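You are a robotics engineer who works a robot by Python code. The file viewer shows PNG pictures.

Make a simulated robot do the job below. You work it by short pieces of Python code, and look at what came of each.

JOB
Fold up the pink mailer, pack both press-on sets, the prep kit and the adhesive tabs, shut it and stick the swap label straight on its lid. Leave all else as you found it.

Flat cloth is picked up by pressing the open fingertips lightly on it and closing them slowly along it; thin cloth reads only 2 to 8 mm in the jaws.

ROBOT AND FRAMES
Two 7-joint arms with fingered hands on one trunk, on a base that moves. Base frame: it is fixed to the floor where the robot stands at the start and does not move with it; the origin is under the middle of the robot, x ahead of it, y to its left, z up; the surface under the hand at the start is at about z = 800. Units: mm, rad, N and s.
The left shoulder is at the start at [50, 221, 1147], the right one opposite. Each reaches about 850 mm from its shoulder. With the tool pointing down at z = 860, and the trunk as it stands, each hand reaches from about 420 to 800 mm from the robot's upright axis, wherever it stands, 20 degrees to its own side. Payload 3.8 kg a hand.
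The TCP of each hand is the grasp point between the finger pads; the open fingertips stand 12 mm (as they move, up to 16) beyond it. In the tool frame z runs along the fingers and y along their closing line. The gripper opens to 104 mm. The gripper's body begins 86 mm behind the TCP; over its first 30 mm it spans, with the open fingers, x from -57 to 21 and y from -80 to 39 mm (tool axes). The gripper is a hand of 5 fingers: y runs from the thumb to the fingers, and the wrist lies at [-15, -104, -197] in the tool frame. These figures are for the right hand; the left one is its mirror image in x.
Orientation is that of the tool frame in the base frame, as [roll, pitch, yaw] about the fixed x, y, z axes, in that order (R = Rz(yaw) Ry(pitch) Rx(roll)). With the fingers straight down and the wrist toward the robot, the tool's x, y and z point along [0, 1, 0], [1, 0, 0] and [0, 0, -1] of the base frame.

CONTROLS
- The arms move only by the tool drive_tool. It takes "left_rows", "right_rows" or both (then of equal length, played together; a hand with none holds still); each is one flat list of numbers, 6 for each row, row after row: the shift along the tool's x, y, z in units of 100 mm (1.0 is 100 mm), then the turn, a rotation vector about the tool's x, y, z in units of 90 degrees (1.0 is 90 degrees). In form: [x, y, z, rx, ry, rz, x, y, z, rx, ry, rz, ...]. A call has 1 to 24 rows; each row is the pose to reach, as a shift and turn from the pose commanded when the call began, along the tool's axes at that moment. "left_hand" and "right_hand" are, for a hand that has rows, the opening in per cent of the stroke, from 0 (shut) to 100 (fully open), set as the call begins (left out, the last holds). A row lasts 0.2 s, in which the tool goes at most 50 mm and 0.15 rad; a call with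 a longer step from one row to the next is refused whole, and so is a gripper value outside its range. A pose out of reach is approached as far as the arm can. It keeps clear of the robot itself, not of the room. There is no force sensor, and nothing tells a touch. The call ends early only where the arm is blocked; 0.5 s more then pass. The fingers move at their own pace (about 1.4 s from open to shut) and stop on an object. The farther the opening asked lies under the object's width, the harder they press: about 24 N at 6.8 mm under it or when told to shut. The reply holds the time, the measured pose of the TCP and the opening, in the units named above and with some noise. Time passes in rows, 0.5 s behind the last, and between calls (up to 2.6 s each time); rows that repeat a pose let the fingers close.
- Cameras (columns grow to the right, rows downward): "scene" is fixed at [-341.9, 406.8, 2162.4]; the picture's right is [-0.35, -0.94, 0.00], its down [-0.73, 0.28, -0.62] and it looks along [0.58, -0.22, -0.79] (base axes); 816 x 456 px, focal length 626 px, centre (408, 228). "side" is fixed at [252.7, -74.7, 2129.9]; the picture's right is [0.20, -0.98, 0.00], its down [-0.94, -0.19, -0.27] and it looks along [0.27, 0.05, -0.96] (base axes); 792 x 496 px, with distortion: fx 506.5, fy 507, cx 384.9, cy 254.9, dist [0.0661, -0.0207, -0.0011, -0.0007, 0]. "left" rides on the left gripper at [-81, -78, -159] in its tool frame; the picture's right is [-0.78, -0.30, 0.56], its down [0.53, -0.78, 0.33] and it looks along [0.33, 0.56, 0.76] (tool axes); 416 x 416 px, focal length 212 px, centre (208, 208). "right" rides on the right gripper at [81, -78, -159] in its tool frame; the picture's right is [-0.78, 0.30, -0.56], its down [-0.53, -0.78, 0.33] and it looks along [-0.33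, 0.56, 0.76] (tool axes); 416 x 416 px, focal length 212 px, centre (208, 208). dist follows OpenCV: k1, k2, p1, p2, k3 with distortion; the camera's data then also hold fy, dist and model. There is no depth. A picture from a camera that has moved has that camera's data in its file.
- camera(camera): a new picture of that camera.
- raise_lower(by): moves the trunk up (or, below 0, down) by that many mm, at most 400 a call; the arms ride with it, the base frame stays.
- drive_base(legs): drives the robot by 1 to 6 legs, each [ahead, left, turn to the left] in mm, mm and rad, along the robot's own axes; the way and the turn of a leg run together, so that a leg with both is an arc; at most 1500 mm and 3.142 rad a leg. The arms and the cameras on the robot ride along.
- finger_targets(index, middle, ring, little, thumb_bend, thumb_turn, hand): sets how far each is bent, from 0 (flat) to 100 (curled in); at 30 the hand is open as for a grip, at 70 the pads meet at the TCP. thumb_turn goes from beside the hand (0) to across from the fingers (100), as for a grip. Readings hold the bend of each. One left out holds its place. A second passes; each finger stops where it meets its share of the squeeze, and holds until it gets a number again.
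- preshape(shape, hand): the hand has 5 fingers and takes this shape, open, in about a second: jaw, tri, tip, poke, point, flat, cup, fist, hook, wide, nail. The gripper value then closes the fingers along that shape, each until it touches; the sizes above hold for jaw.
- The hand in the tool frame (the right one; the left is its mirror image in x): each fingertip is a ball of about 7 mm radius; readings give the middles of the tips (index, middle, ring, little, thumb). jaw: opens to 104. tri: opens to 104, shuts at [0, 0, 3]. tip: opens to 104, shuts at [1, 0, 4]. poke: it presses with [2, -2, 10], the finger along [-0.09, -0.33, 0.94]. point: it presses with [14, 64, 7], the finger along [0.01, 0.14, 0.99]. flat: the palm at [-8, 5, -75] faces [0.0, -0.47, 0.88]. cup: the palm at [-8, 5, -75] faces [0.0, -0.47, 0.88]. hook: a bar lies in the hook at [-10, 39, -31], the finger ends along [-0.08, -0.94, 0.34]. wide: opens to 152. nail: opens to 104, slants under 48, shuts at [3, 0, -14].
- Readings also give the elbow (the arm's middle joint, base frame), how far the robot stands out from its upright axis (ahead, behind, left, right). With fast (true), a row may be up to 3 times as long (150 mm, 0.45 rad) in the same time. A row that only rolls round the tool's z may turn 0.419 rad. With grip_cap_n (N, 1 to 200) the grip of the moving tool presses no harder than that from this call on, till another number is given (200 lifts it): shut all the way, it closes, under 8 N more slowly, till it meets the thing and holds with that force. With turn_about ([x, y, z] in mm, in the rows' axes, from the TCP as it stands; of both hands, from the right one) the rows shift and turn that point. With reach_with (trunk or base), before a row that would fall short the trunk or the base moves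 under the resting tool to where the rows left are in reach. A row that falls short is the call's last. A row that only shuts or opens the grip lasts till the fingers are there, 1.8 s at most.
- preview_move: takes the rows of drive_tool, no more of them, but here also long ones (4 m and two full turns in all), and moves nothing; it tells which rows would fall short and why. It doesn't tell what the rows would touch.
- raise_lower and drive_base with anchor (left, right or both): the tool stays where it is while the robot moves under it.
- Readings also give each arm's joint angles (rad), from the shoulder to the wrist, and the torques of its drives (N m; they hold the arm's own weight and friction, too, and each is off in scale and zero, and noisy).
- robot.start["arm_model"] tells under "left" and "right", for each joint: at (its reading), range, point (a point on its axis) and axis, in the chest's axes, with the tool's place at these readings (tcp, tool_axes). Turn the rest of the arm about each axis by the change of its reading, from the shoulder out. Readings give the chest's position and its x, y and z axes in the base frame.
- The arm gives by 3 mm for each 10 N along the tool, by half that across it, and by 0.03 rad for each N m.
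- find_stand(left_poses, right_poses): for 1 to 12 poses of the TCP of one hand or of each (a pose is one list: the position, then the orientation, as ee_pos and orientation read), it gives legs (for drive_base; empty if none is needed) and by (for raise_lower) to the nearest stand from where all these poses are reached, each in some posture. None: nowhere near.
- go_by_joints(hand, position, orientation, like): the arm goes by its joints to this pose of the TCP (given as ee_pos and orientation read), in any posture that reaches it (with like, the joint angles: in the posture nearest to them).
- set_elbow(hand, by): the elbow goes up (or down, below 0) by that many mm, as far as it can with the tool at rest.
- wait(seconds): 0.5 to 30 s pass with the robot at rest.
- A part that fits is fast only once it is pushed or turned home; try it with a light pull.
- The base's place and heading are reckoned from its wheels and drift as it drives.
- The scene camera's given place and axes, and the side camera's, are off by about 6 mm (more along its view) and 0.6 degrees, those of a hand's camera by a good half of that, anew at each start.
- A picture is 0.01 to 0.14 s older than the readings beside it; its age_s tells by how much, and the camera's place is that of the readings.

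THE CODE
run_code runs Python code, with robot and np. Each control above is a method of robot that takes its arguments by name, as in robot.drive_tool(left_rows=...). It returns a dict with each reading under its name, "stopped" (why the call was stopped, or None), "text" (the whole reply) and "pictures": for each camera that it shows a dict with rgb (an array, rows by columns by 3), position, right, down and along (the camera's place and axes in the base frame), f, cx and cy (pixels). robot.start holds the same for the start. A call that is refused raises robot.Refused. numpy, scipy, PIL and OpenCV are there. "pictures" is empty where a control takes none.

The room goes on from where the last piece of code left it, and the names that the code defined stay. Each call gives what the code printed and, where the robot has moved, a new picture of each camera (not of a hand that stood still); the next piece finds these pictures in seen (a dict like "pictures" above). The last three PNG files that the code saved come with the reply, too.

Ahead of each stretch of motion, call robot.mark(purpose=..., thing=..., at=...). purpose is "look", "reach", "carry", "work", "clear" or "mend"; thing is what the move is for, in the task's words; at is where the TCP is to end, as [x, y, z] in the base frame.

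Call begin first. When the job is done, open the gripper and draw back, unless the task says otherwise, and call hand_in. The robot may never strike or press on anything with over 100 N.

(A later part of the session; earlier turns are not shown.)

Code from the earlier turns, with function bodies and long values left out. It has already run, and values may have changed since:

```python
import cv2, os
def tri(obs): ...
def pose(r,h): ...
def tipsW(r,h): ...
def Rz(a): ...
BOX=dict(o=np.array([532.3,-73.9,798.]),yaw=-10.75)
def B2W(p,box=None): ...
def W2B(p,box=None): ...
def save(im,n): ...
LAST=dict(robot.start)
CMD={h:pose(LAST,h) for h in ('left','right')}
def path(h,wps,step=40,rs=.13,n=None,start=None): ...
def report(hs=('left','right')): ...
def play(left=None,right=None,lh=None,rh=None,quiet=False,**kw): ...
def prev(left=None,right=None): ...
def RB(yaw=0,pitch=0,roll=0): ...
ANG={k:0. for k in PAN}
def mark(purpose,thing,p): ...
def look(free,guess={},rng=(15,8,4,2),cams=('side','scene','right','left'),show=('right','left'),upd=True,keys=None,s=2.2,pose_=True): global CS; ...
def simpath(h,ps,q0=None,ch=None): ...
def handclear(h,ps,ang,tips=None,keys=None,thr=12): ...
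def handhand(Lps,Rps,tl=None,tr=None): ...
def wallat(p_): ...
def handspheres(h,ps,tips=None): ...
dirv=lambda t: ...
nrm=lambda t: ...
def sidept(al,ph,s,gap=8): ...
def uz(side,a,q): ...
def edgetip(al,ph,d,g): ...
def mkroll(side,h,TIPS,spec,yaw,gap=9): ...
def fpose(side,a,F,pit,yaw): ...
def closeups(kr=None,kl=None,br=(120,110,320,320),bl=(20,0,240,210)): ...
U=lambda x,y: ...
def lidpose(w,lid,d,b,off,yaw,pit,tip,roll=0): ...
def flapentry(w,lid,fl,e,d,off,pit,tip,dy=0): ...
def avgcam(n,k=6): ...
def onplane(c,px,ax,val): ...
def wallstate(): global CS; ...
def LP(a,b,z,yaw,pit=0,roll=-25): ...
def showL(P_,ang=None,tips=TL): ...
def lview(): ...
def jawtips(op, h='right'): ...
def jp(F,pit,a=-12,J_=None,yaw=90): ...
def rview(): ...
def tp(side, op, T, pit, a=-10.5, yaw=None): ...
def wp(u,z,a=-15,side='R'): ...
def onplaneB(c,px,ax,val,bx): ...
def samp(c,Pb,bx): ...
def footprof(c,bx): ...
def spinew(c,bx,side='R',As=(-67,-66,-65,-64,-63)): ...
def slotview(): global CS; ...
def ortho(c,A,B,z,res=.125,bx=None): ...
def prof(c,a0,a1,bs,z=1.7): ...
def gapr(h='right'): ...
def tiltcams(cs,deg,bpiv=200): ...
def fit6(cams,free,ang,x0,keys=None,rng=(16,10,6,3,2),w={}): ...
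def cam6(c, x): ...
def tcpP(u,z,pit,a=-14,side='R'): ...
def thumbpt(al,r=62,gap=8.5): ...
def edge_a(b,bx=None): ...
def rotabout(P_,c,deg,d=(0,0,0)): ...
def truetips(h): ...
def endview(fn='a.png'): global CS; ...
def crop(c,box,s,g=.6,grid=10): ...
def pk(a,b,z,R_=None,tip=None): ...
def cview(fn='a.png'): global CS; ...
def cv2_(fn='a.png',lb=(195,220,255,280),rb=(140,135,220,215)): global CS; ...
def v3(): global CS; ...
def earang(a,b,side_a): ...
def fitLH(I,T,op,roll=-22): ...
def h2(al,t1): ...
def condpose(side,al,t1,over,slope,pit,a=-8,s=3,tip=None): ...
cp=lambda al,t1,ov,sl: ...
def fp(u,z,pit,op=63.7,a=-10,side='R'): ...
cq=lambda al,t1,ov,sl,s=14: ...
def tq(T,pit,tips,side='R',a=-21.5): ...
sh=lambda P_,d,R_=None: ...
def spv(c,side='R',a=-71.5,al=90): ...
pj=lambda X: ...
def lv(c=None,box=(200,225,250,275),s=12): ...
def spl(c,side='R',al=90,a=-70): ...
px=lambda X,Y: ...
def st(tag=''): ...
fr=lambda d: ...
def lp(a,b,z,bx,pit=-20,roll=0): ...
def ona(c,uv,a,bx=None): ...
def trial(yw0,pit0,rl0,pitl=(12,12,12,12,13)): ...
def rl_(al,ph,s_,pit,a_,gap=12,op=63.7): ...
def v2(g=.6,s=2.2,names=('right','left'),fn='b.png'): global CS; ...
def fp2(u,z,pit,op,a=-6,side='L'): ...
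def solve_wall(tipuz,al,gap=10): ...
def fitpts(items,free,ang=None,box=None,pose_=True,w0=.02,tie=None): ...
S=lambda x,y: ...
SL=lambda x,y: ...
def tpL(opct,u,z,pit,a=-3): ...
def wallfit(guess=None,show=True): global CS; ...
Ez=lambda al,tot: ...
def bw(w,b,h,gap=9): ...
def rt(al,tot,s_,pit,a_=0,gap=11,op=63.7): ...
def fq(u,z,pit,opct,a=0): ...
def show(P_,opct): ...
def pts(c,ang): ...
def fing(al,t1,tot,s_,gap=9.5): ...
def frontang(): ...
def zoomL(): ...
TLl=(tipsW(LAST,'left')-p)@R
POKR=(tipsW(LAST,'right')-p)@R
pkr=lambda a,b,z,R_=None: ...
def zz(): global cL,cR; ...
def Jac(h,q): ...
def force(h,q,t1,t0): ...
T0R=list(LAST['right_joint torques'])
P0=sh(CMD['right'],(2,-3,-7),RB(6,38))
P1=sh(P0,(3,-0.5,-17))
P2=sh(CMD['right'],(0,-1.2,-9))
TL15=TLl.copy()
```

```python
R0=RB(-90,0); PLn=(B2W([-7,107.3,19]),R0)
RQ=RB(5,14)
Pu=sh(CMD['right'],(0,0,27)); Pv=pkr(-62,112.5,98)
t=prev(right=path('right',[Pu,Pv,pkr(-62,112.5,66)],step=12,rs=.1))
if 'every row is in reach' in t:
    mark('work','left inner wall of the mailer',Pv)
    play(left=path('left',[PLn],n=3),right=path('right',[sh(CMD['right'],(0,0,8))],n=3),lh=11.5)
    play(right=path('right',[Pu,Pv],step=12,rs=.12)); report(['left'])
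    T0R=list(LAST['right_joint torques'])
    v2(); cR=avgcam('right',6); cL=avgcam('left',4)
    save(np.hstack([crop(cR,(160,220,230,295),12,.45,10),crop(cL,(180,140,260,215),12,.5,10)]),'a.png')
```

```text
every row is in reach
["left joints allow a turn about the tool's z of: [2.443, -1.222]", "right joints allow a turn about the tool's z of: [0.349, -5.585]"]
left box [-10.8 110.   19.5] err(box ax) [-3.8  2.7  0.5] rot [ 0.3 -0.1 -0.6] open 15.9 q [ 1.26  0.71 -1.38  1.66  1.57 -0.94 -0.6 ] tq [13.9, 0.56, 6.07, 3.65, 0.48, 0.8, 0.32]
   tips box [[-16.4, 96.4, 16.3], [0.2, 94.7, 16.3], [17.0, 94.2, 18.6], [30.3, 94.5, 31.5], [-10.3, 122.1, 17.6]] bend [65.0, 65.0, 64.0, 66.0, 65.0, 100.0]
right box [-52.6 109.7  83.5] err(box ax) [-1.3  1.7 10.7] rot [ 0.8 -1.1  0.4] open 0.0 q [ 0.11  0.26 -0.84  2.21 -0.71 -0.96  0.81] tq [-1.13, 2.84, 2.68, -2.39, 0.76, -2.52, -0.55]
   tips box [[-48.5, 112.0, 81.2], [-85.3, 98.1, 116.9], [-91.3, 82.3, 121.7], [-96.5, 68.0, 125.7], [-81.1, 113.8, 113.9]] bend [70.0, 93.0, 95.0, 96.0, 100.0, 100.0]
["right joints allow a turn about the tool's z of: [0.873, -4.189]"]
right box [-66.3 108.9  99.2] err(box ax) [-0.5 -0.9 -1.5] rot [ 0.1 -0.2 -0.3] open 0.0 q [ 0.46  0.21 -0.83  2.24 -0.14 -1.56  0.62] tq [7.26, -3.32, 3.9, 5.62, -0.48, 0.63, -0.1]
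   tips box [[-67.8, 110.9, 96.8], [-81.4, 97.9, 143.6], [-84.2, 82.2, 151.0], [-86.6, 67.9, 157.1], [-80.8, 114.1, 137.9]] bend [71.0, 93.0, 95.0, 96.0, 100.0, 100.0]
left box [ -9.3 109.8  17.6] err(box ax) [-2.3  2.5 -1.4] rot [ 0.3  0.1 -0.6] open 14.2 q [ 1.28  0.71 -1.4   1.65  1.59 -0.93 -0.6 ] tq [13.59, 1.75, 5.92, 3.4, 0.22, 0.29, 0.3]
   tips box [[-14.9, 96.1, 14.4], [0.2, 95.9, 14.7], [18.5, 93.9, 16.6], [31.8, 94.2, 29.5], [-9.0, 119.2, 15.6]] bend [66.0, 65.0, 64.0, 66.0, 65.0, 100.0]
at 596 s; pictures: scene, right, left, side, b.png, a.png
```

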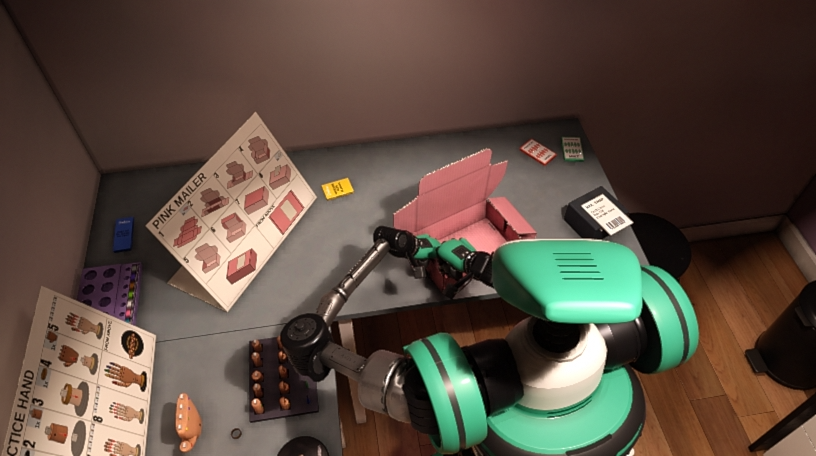

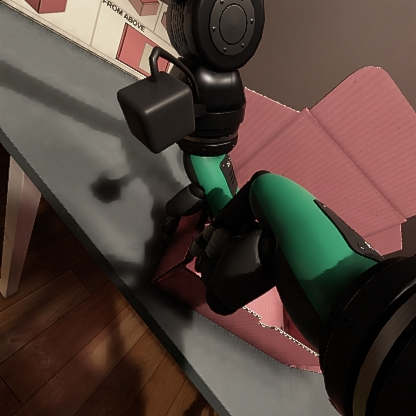

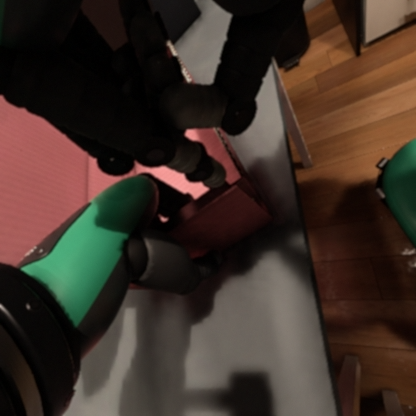

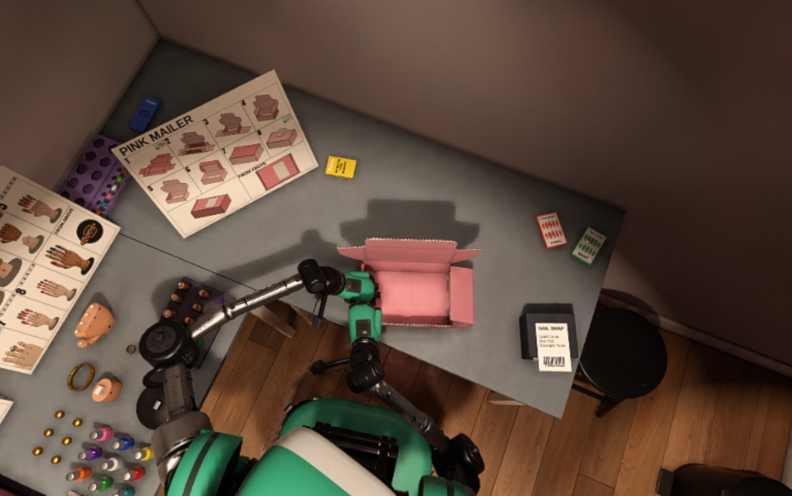

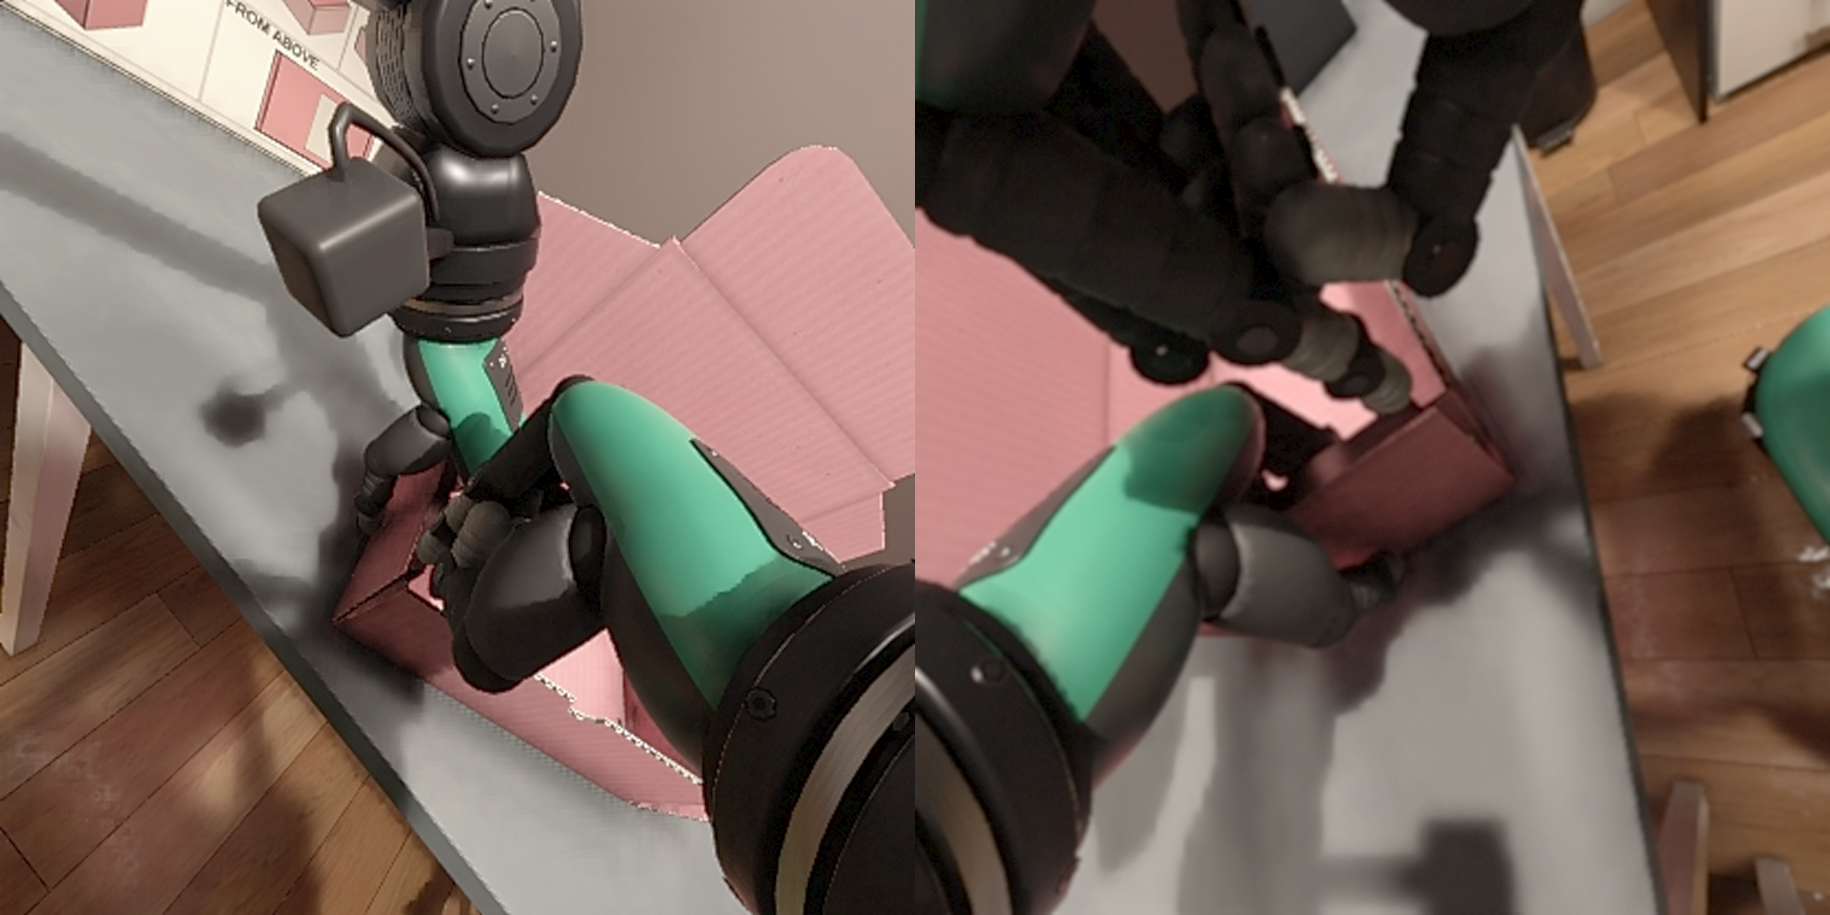

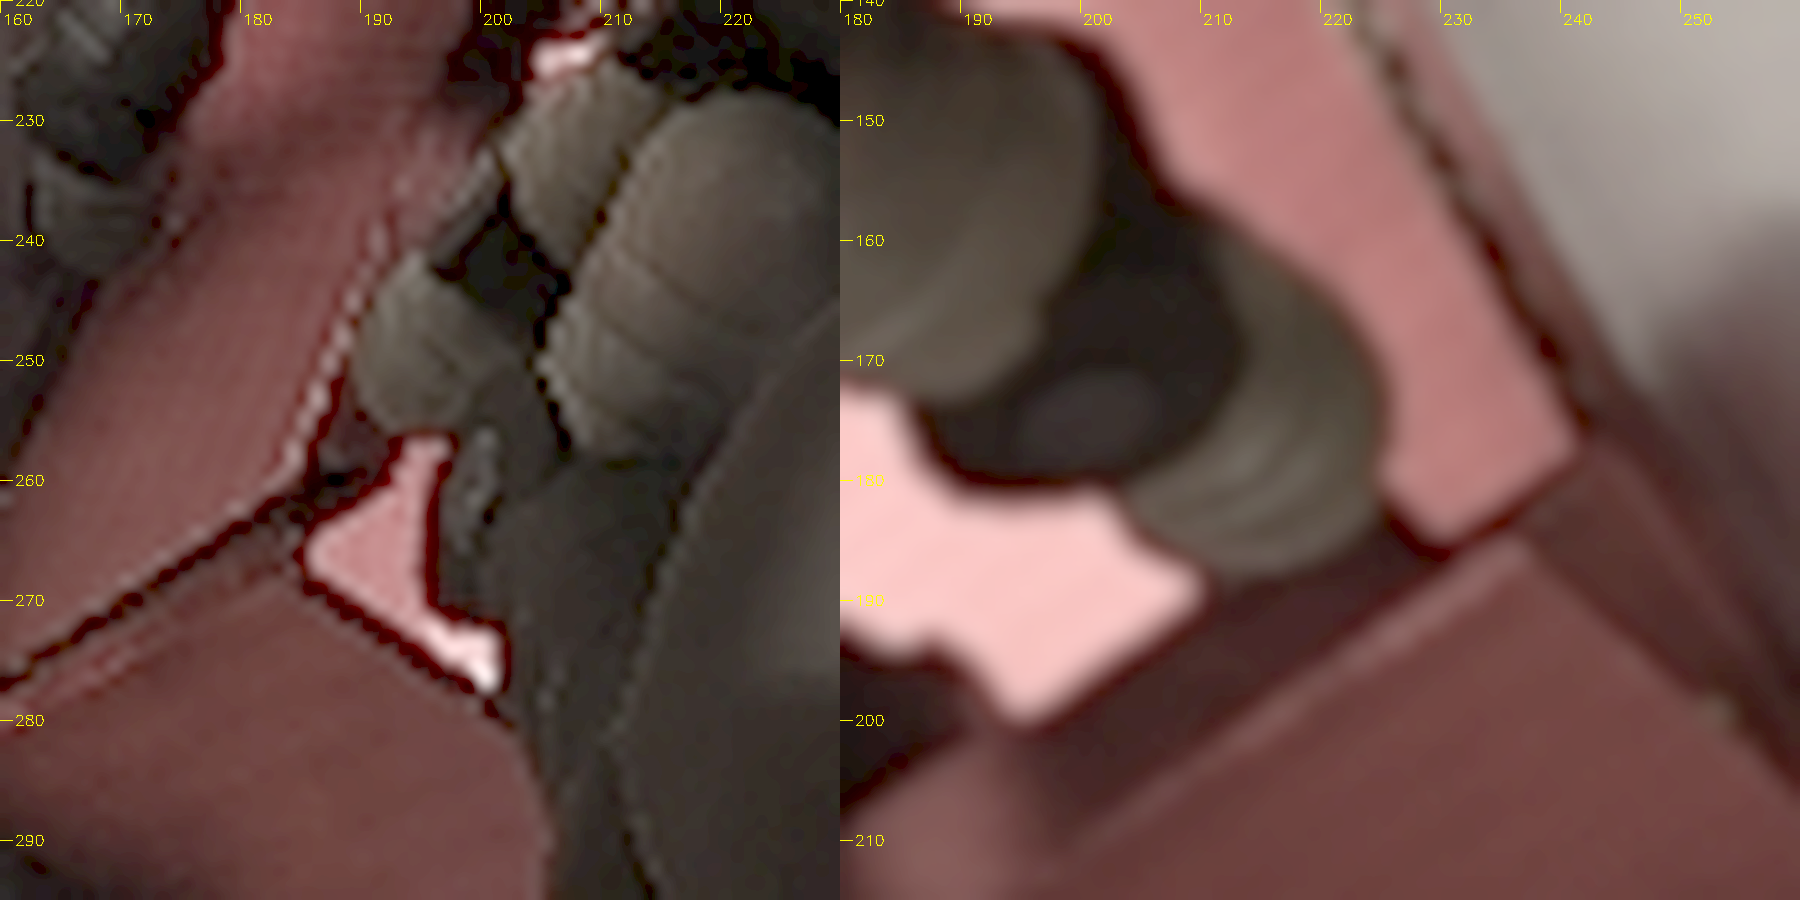

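```python
for n,a,b in [('tip',(196.5,249),(214,176)),('spine inner',(192,258.5),(224.5,180)),('spine outer',(186,259.3),(230.5,186)),('outer top',(183.8,260.5),(237,184.5))]:
    X,e=tri([(cR,a),(cL,b)]); print(n,W2B(X).round(1),e)
print(W2B(tipsW(LAST,'right')[0]).round(1))
nb,na=look(['back','lid','tuck','flL','flR','front','outR','inR'],guess=dict(front=86,outL=91,spL=55,inL=115),rng=(12,8,4,2),upd=False)
```

```text
tip [-63.6 111.2  93.1] [array([ 0.3, -0.1]), array([0.5, 0.2])]
spine inner [-64.  105.6  78.2] [array([ 0.4, -0.1]), array([0.6, 0.3])]
spine outer [-64.7 108.9  73.4] [array([ 0.8, -0.2]), array([1.2, 0.6])]
outer top [-68.8 111.6  75. ] [array([ 0.5, -0.1]), array([0.7, 0.4])]
[-67.8 110.9  96.8]
fit [524.5 -71.5 798. ] 9.66 {'back': np.float64(88.0), 'lid': np.float64(4.2), 'tuck': np.float64(0.8), 'flL': np.float64(-1.5), 'flR': np.float64(-7.0), 'front': np.float64(84.4), 'outR': np.float64(42.5), 'inR': np.float64(57.8)} n [131, 166, 71, 32] med 0.29
at 596 s; pictures: a.png
```

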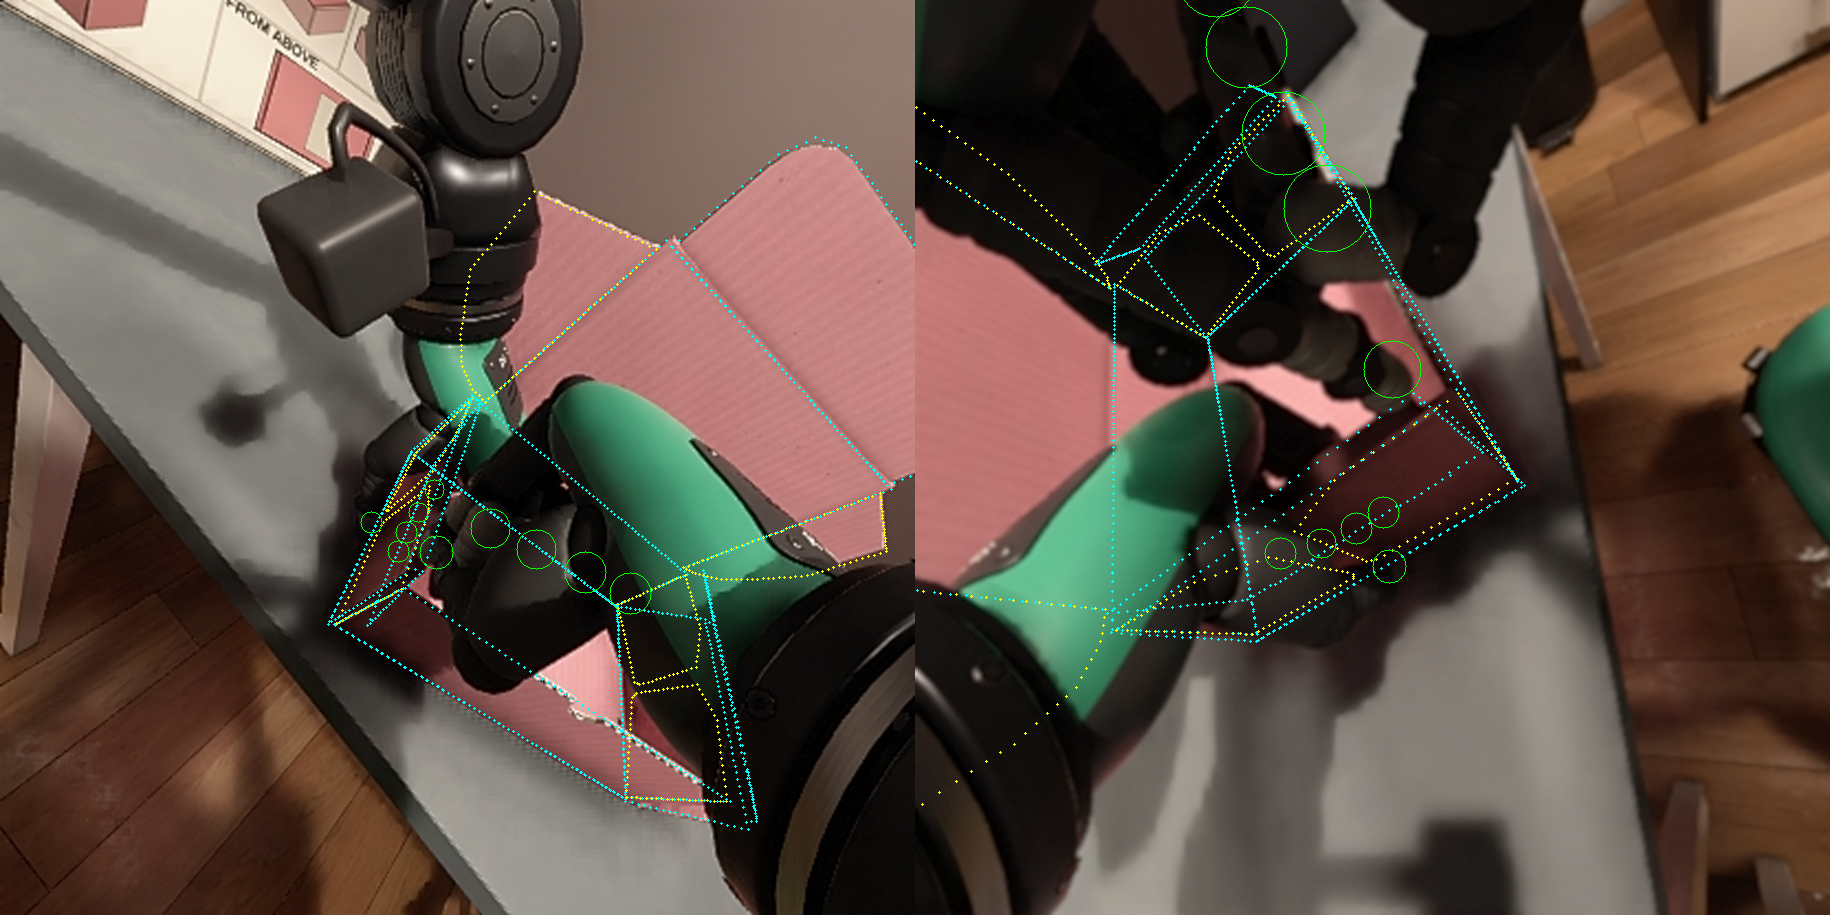

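```python
P0=sh(CMD['right'],(6,-5.2,-4)); P1=sh(P0,(0,0,-20))
BOX.update(nb); ANG.update(na)
print(handhand([pose(LAST,'left')],[P0,sh(P0,(0,0,-12))],TL15,POKR))
mark('work','spine of the left wall',P1)
play(right=path('right',[P0],n=2)+path('right',[P1],start=P0,step=5)); report(['left'])
def zz():
    global cR,cL
    print(force('right',LAST['right_joint angles'],LAST['right_joint torques'],T0R))
    cR=avgcam('right',5); cL=avgcam('left',4)
    save(np.hstack([crop(cR,(160,220,230,295),12,.45,10),crop(cL,(180,140,260,215),12,.5,10)]),'a.png')
zz()
```

```text
9
["right joints allow a turn about the tool's z of: [1.047, -4.189]"]
right box [-65.5 110.8  88.1] err(box ax) [ 0.5  0.1 11.4] rot [ 0.7 -1.2 -0.3] open 0.0 q [ 0.43  0.24 -0.82  2.22 -0.14 -1.48  0.63] tq [-0.48, 2.19, -0.58, -1.92, 1.48, -1.7, -0.27]
   tips box [[-65.4, 112.7, 85.0], [-81.4, 99.4, 132.1], [-84.2, 83.6, 139.3], [-86.7, 69.3, 145.3], [-79.9, 114.9, 126.9]] bend [71.0, 93.0, 95.0, 96.0, 100.0, 100.0]
left box [-16.8 117.   18.9] err(box ax) [-3.6  3.2 -0.1] rot [ 0.4 -0.  -0.6] open 13.5 q [ 1.28  0.71 -1.4   1.65  1.59 -0.93 -0.61] tq [14.01, 0.65, 5.6, 4.35, 0.4, 0.35, 0.39]
   tips box [[-22.3, 103.3, 15.7], [-5.6, 102.1, 15.7], [11.0, 101.3, 17.9], [24.3, 101.7, 30.9], [-16.5, 126.4, 16.9]] bend [66.0, 65.0, 64.0, 66.0, 66.0, 100.0]
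(array([ -0.2,   1.8, -20.5]), array([ 0.5,  1.3, -0.5,  0.1, -0. ,  0.1,  0. ]))
at 598 s; pictures: scene, right, side, a.png
```

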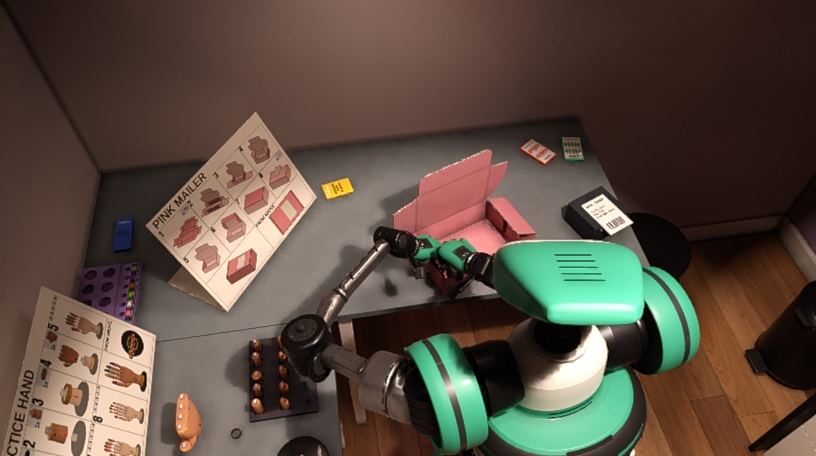

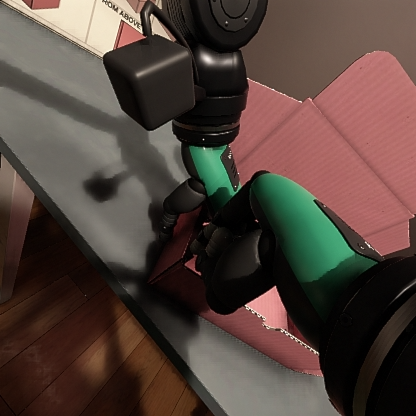

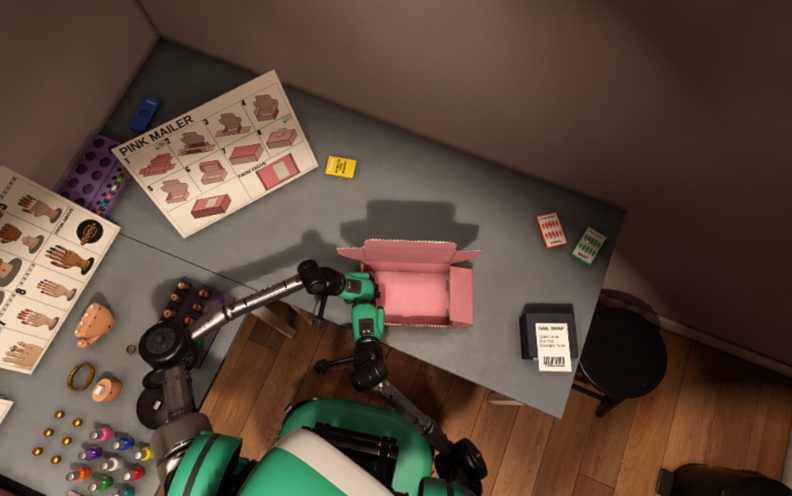

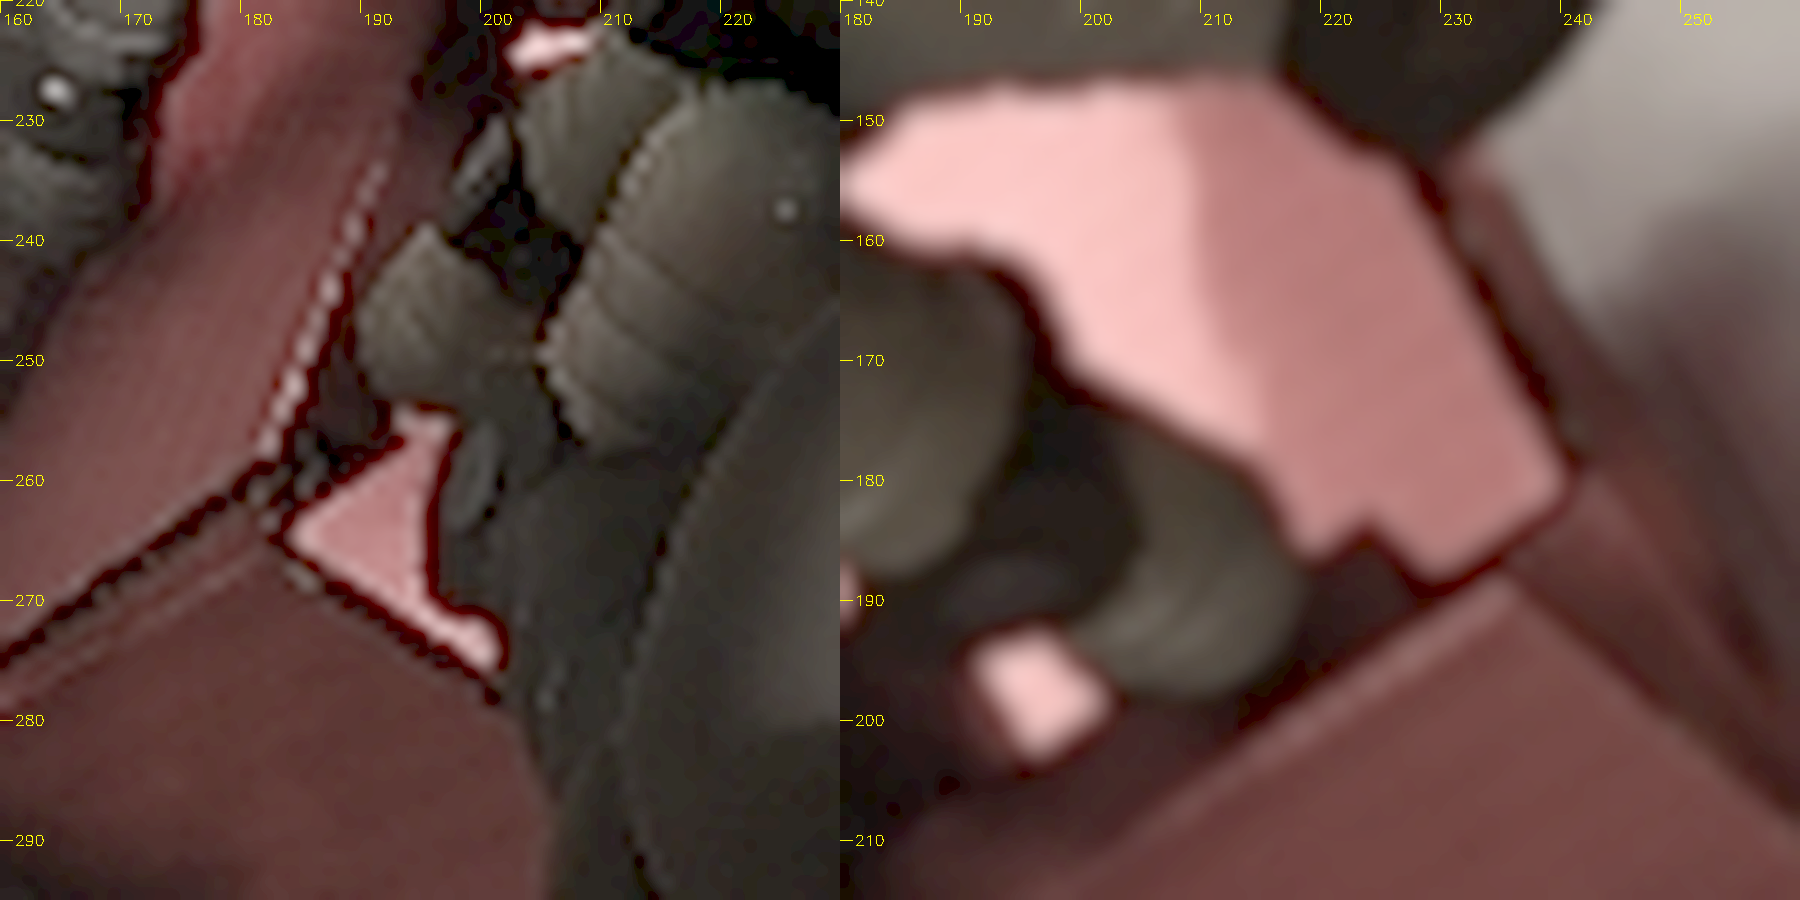

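```python
def stepL(op,db):
    P=sh(CMD['left'],(0,db,0)); play(left=[P]*2,lh=op,quiet=True)
    tl=W2B(tipsW(LAST,'left')); tr=W2B(tipsW(LAST,'right')[0]); 
    print(op,'open',LAST['left_opening'],'F',tl[:3,1].round(1),'T',tl[4,1].round(1),'| R tip',tr.round(1),'TCPz',W2B(pose(LAST,'right')[0])[2].round(1),force('right',LAST['right_joint angles'],LAST['right_joint torques'],T0R)[0])
stepL(8.6,1); stepL(6.5,1)
zz()
```

```text
["left joints allow a turn about the tool's z of: [2.443, -1.047]"]
8.6 open 10.4 F [104.7 103.3 103.5] T 124.3 | R tip [-64.  112.7  85.3] TCPz 87.9 [  0.9   1.1 -19.9]
["left joints allow a turn about the tool's z of: [2.443, -1.222]"]
6.5 open 5.3 F [105.4 105.6 106. ] T 125.9 | R tip [-63.7 111.1  86.3] TCPz 88.9 [  0.7   0.3 -19.7]
(array([  0.7,   0.3, -19.7]), array([ 0.5,  1.4, -0.5,  0.1,  0. ,  0.1, -0. ]))
at 600 s; pictures: scene, left, side, a.png
```

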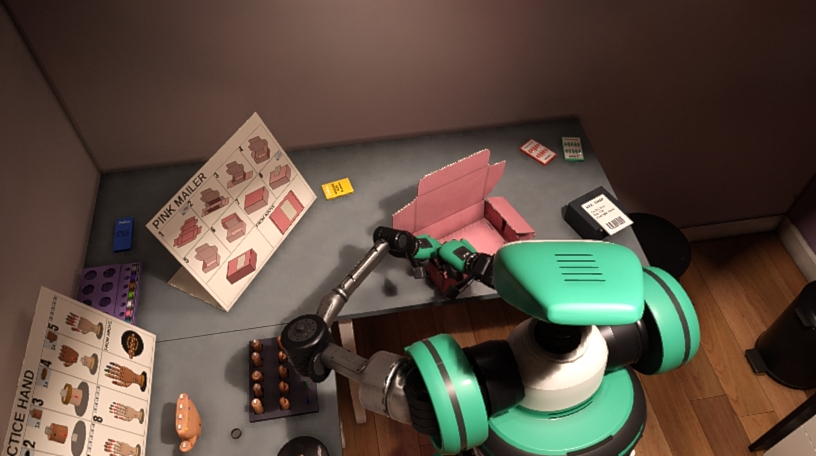

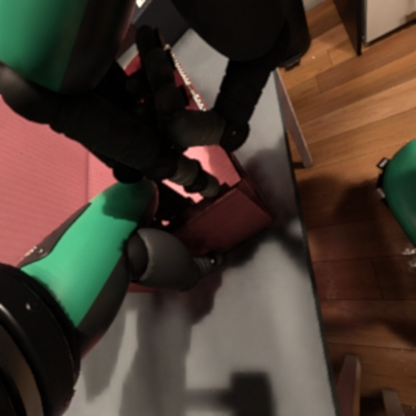

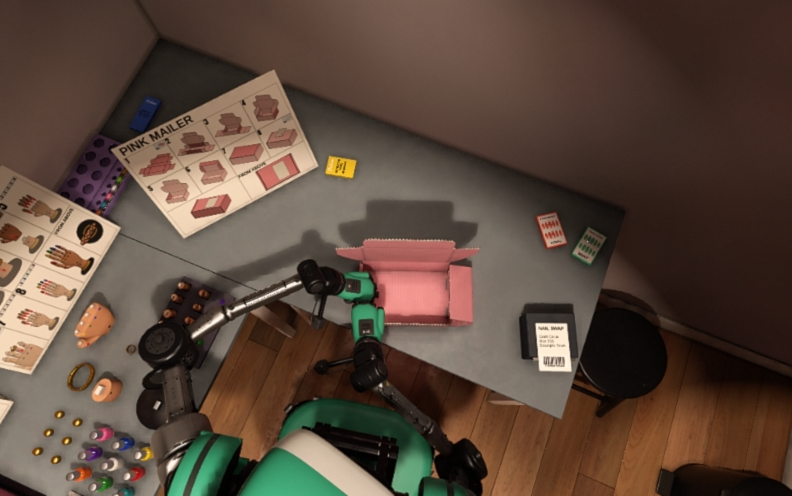

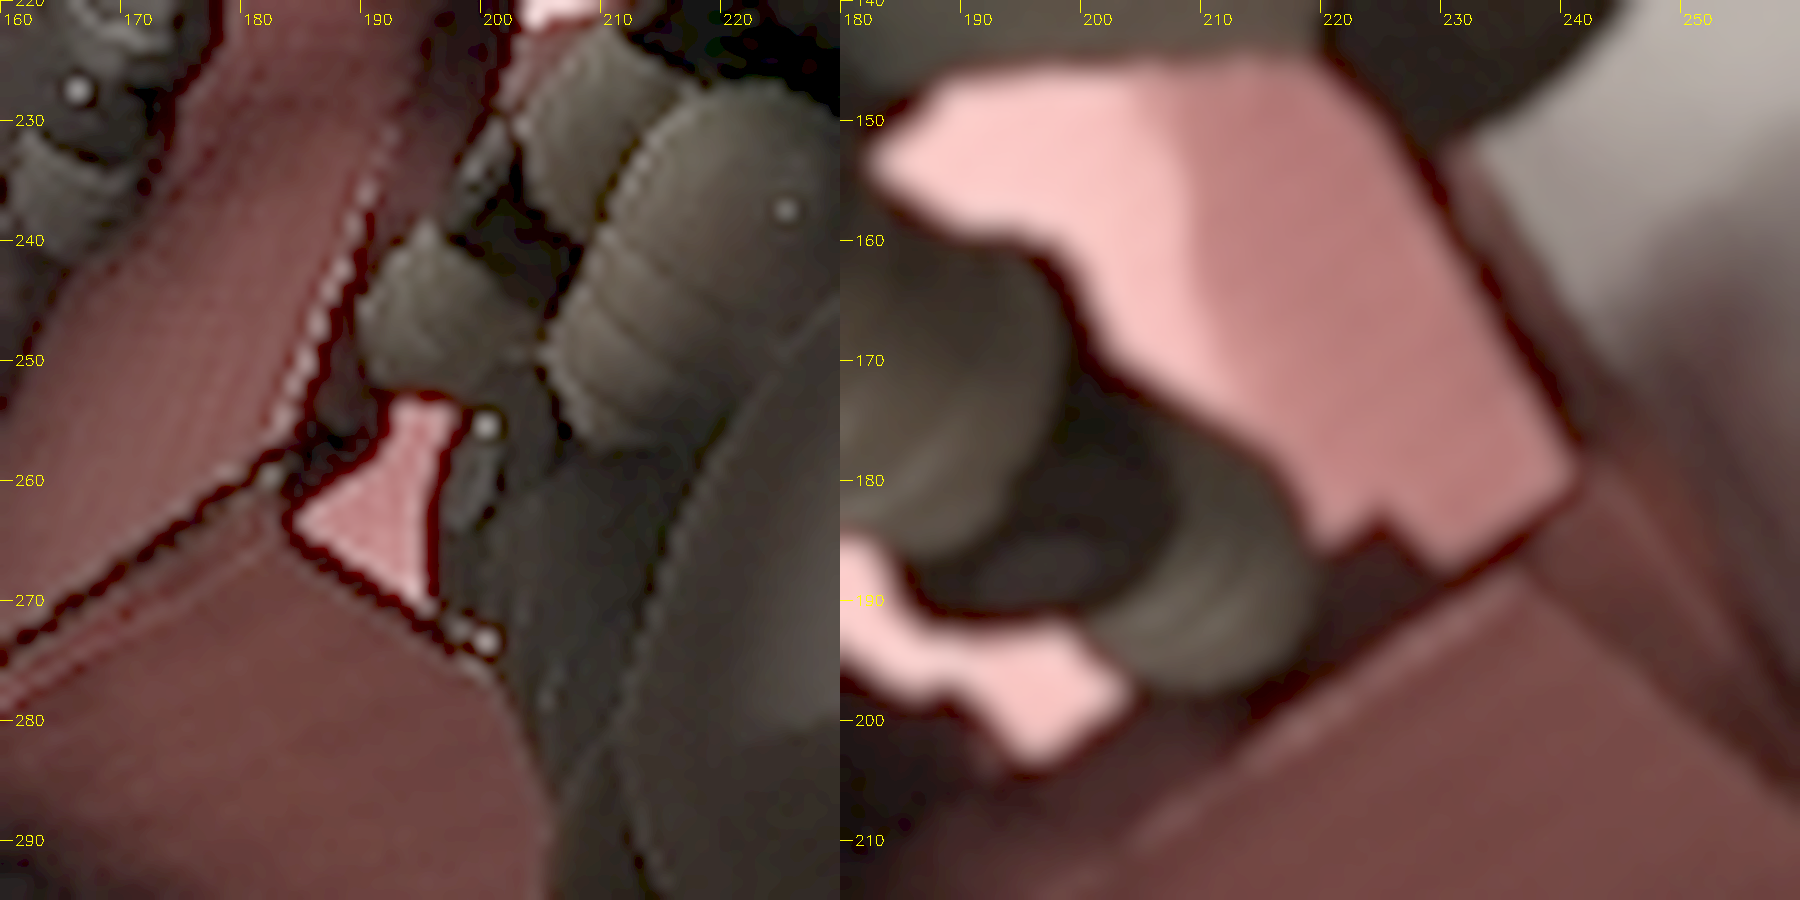

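```python
P2=sh(CMD['right'],(0,0,-7.5))
play(right=path('right',[P2],step=2.5)); zz(); im1=cv2.imread('a.png')
stepL(14,-1); zz(); im2=cv2.imread('a.png')
cv2.imwrite('a.png',np.hstack([im1[:,840:],im2[:,840:]]))
```

```text
["right joints allow a turn about the tool's z of: [1.047, -4.189]"]
right box [-64. 110.  87.] err(box ax) [ 2.1 -0.8 17.8] rot [ 1.2 -1.9 -0.2] open 0.0 q [ 0.42  0.24 -0.82  2.22 -0.15 -1.46  0.64] tq [-4.23, 5.16, -1.93, -6.26, 2.54, -3.07, -0.49]
   tips box [[-64.1, 111.9, 83.8], [-80.4, 98.2, 130.8], [-83.3, 82.4, 137.8], [-85.8, 68.1, 143.7], [-78.9, 113.8, 125.7]] bend [71.0, 93.0, 95.0, 96.0, 100.0, 100.0]
(array([  0.3,   1.8, -31.3]), array([ 0.9,  1.7, -0.2,  0.1,  0.2,  0.1, -0.1]))
["left joints allow a turn about the tool's z of: [2.443, -1.222]"]
14 open 19.6 F [106.4 103.7 102.1] T 126.1 | R tip [-64.1 111.8  84.1] TCPz 87.3 [  2.    2.5 -32.7]
(array([  2. ,   2.5, -32.7]), array([ 0.9,  1.6, -0.5,  0.1,  0.1,  0.1, -0. ]))
at 602 s; pictures: scene, left, side, a.png
```

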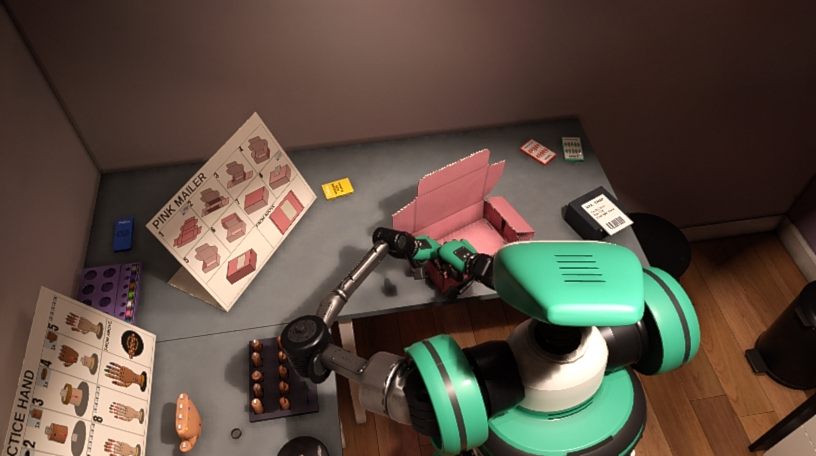

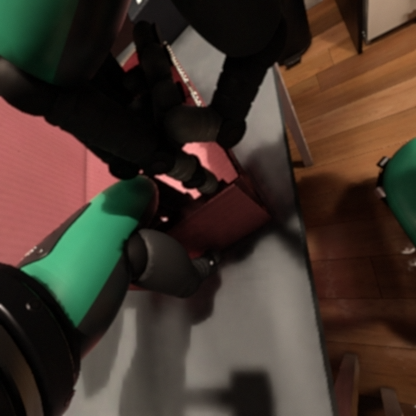

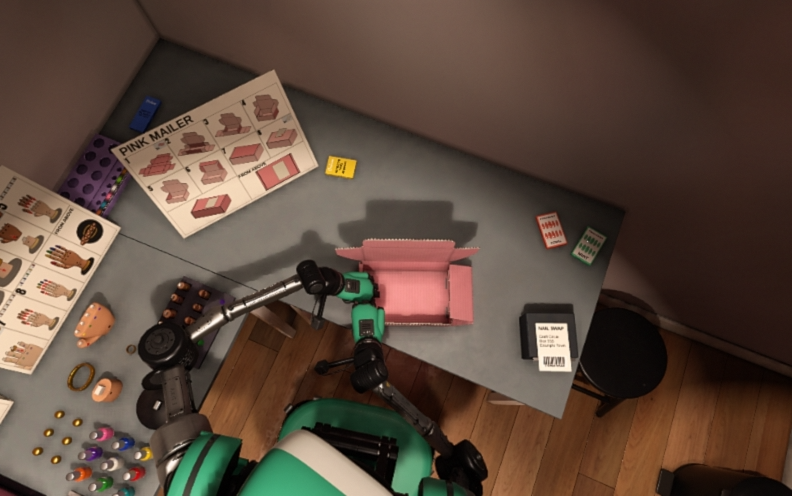

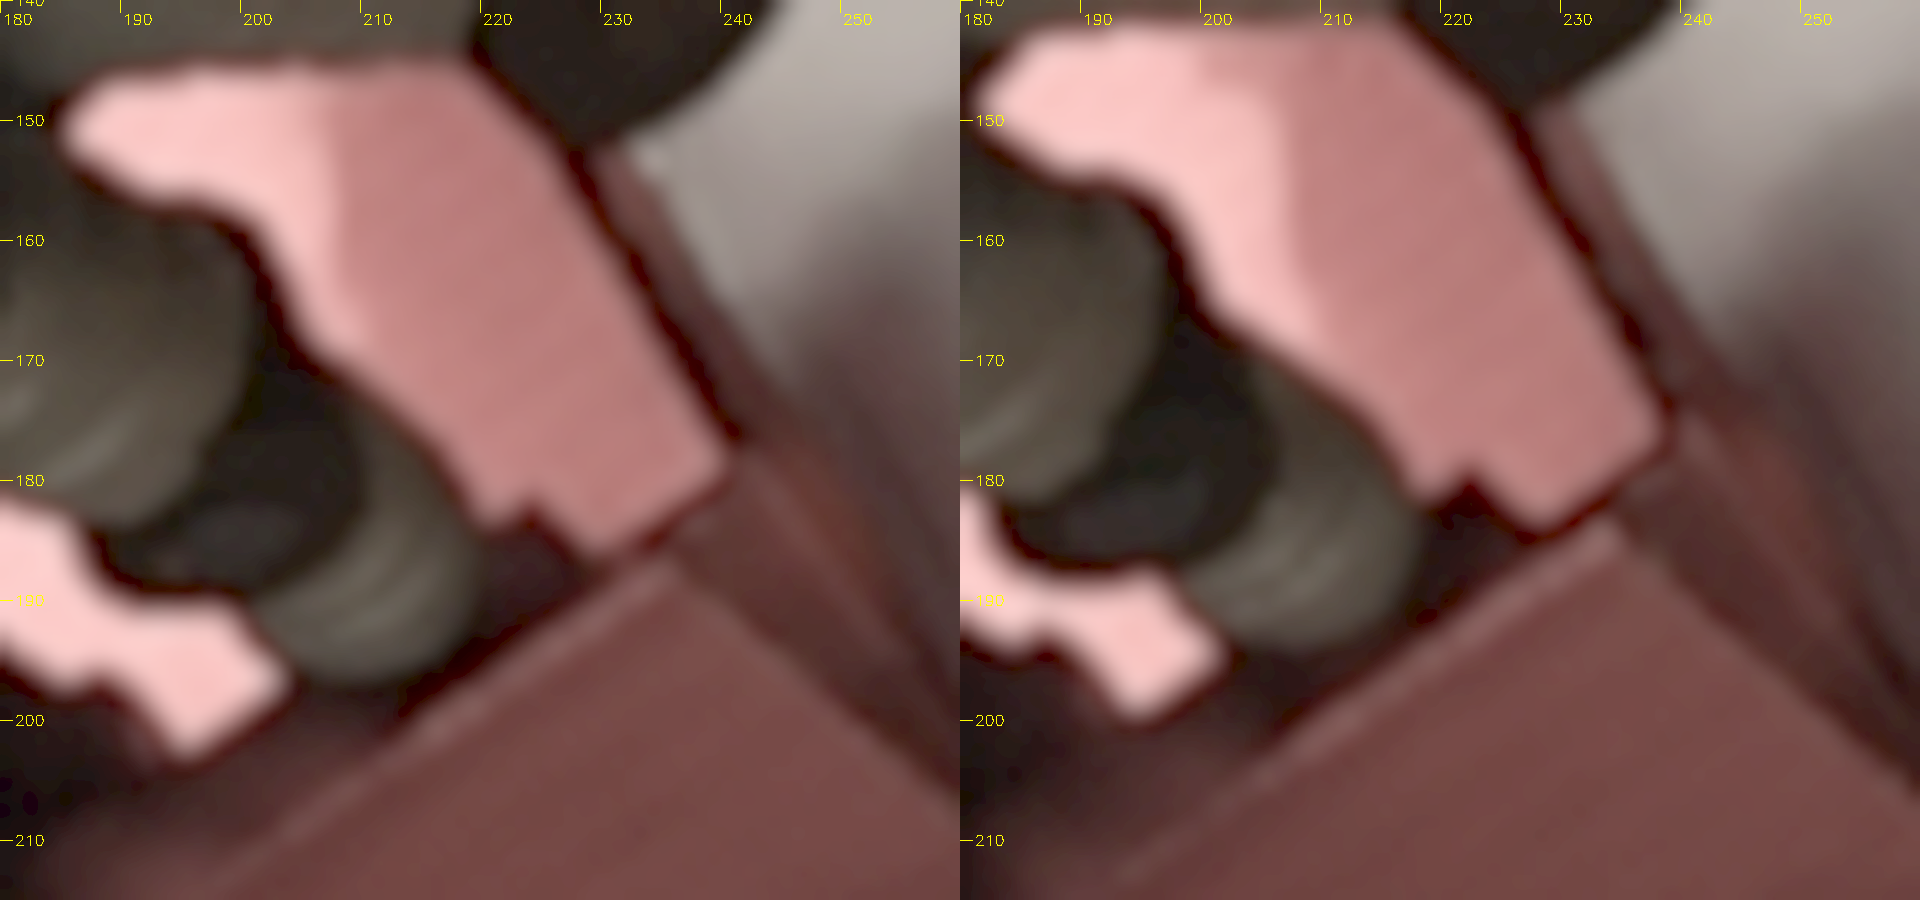

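```python
P2=sh(CMD['right'],(0,-1.2,0))
play(left=[sh(CMD['left'],(0,-1.5,0))]*3,right=[P2]*3,lh=19)
zz(); im1=cv2.imread('a.png')
Pu=sh(P2,(0,0,19)); Pu2=sh(Pu,(0,0,14))
mark('clear','left wall of the mailer',Pu2)
play(right=path('right',[Pu],step=3.2)+path('right',[Pu2],start=Pu,step=14)); report(['left'])
zz(); im2=cv2.imread('a.png')
cv2.imwrite('a.png',np.hstack([im1[:,840:],im2[:,840:]])); v2()
```

```text
["left joints allow a turn about the tool's z of: [2.443, -1.222]", "right joints allow a turn about the tool's z of: [1.047, -4.189]"]
left box [-15.4 114.8  18.1] err(box ax) [-2.1  1.5 -0.9] rot [ 0.4 -0.1 -0.2] open 29.3 q [ 1.28  0.7  -1.4   1.65  1.58 -0.93 -0.6 ] tq [13.36, 1.64, 6.02, 3.07, 0.16, 0.56, 0.23]
   tips box [[-20.9, 94.1, 13.5], [-4.2, 93.5, 13.6], [13.0, 92.7, 16.8], [27.9, 91.1, 30.4], [-14.8, 137.9, 15.3]] bend [59.0, 59.0, 59.0, 59.0, 59.0, 100.0]
right box [-66.  108.3  88. ] err(box ax) [ 0.1 -1.3 18.8] rot [ 1.3 -1.9 -0.1] open 0.0 q [ 0.42  0.25 -0.82  2.22 -0.15 -1.46  0.64] tq [-3.43, 5.15, -1.26, -6.69, 1.86, -3.16, -0.51]
   tips box [[-64.0, 109.9, 85.6], [-82.4, 96.4, 131.7], [-85.2, 80.6, 138.7], [-87.8, 66.3, 144.6], [-80.9, 112.0, 126.7]] bend [71.0, 93.0, 95.0, 96.0, 100.0, 100.0]
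(array([  2.3,   0.1, -31.2]), array([ 1. ,  1.1, -0.6,  0. ,  0. ,  0. , -0. ]))
["right joints allow a turn about the tool's z of: [1.047, -4.189]"]
right box [-65.1 106.7 101.8] err(box ax) [ 0.9 -2.8 -0.4] rot [ 0.2  0.1 -0.2] open 0.0 q [ 0.46  0.21 -0.8   2.23 -0.11 -1.55  0.6 ] tq [7.9, -3.29, 3.42, 5.22, -0.58, 0.66, -0.06]
   tips box [[-63.2, 108.3, 99.3], [-80.0, 95.5, 146.3], [-82.5, 79.7, 153.6], [-84.9, 65.4, 159.7], [-78.6, 111.0, 140.9]] bend [71.0, 93.0, 95.0, 96.0, 100.0, 100.0]
left box [-12.3 114.9  18.2] err(box ax) [ 0.9  1.6 -0.8] rot [ 0.4  0.  -0.2] open 29.3 q [ 1.28  0.7  -1.4   1.65  1.58 -0.93 -0.6 ] tq [14.15, 1.37, 6.44, 3.08, 0.28, 0.41, 0.3]
   tips box [[-17.8, 94.2, 13.7], [-1.1, 93.6, 13.7], [16.1, 92.8, 16.9], [31.0, 91.2, 30.4], [-11.8, 138.0, 15.4]] bend [59.0, 59.0, 59.0, 59.0, 59.0, 100.0]
(array([ 1.1,  0.4, -0.7]), array([ 0.6,  0. , -0.5, -0.1, -0.1, -0.1,  0. ]))
at 606 s; pictures: scene, right, left, side, a.png, b.png
```

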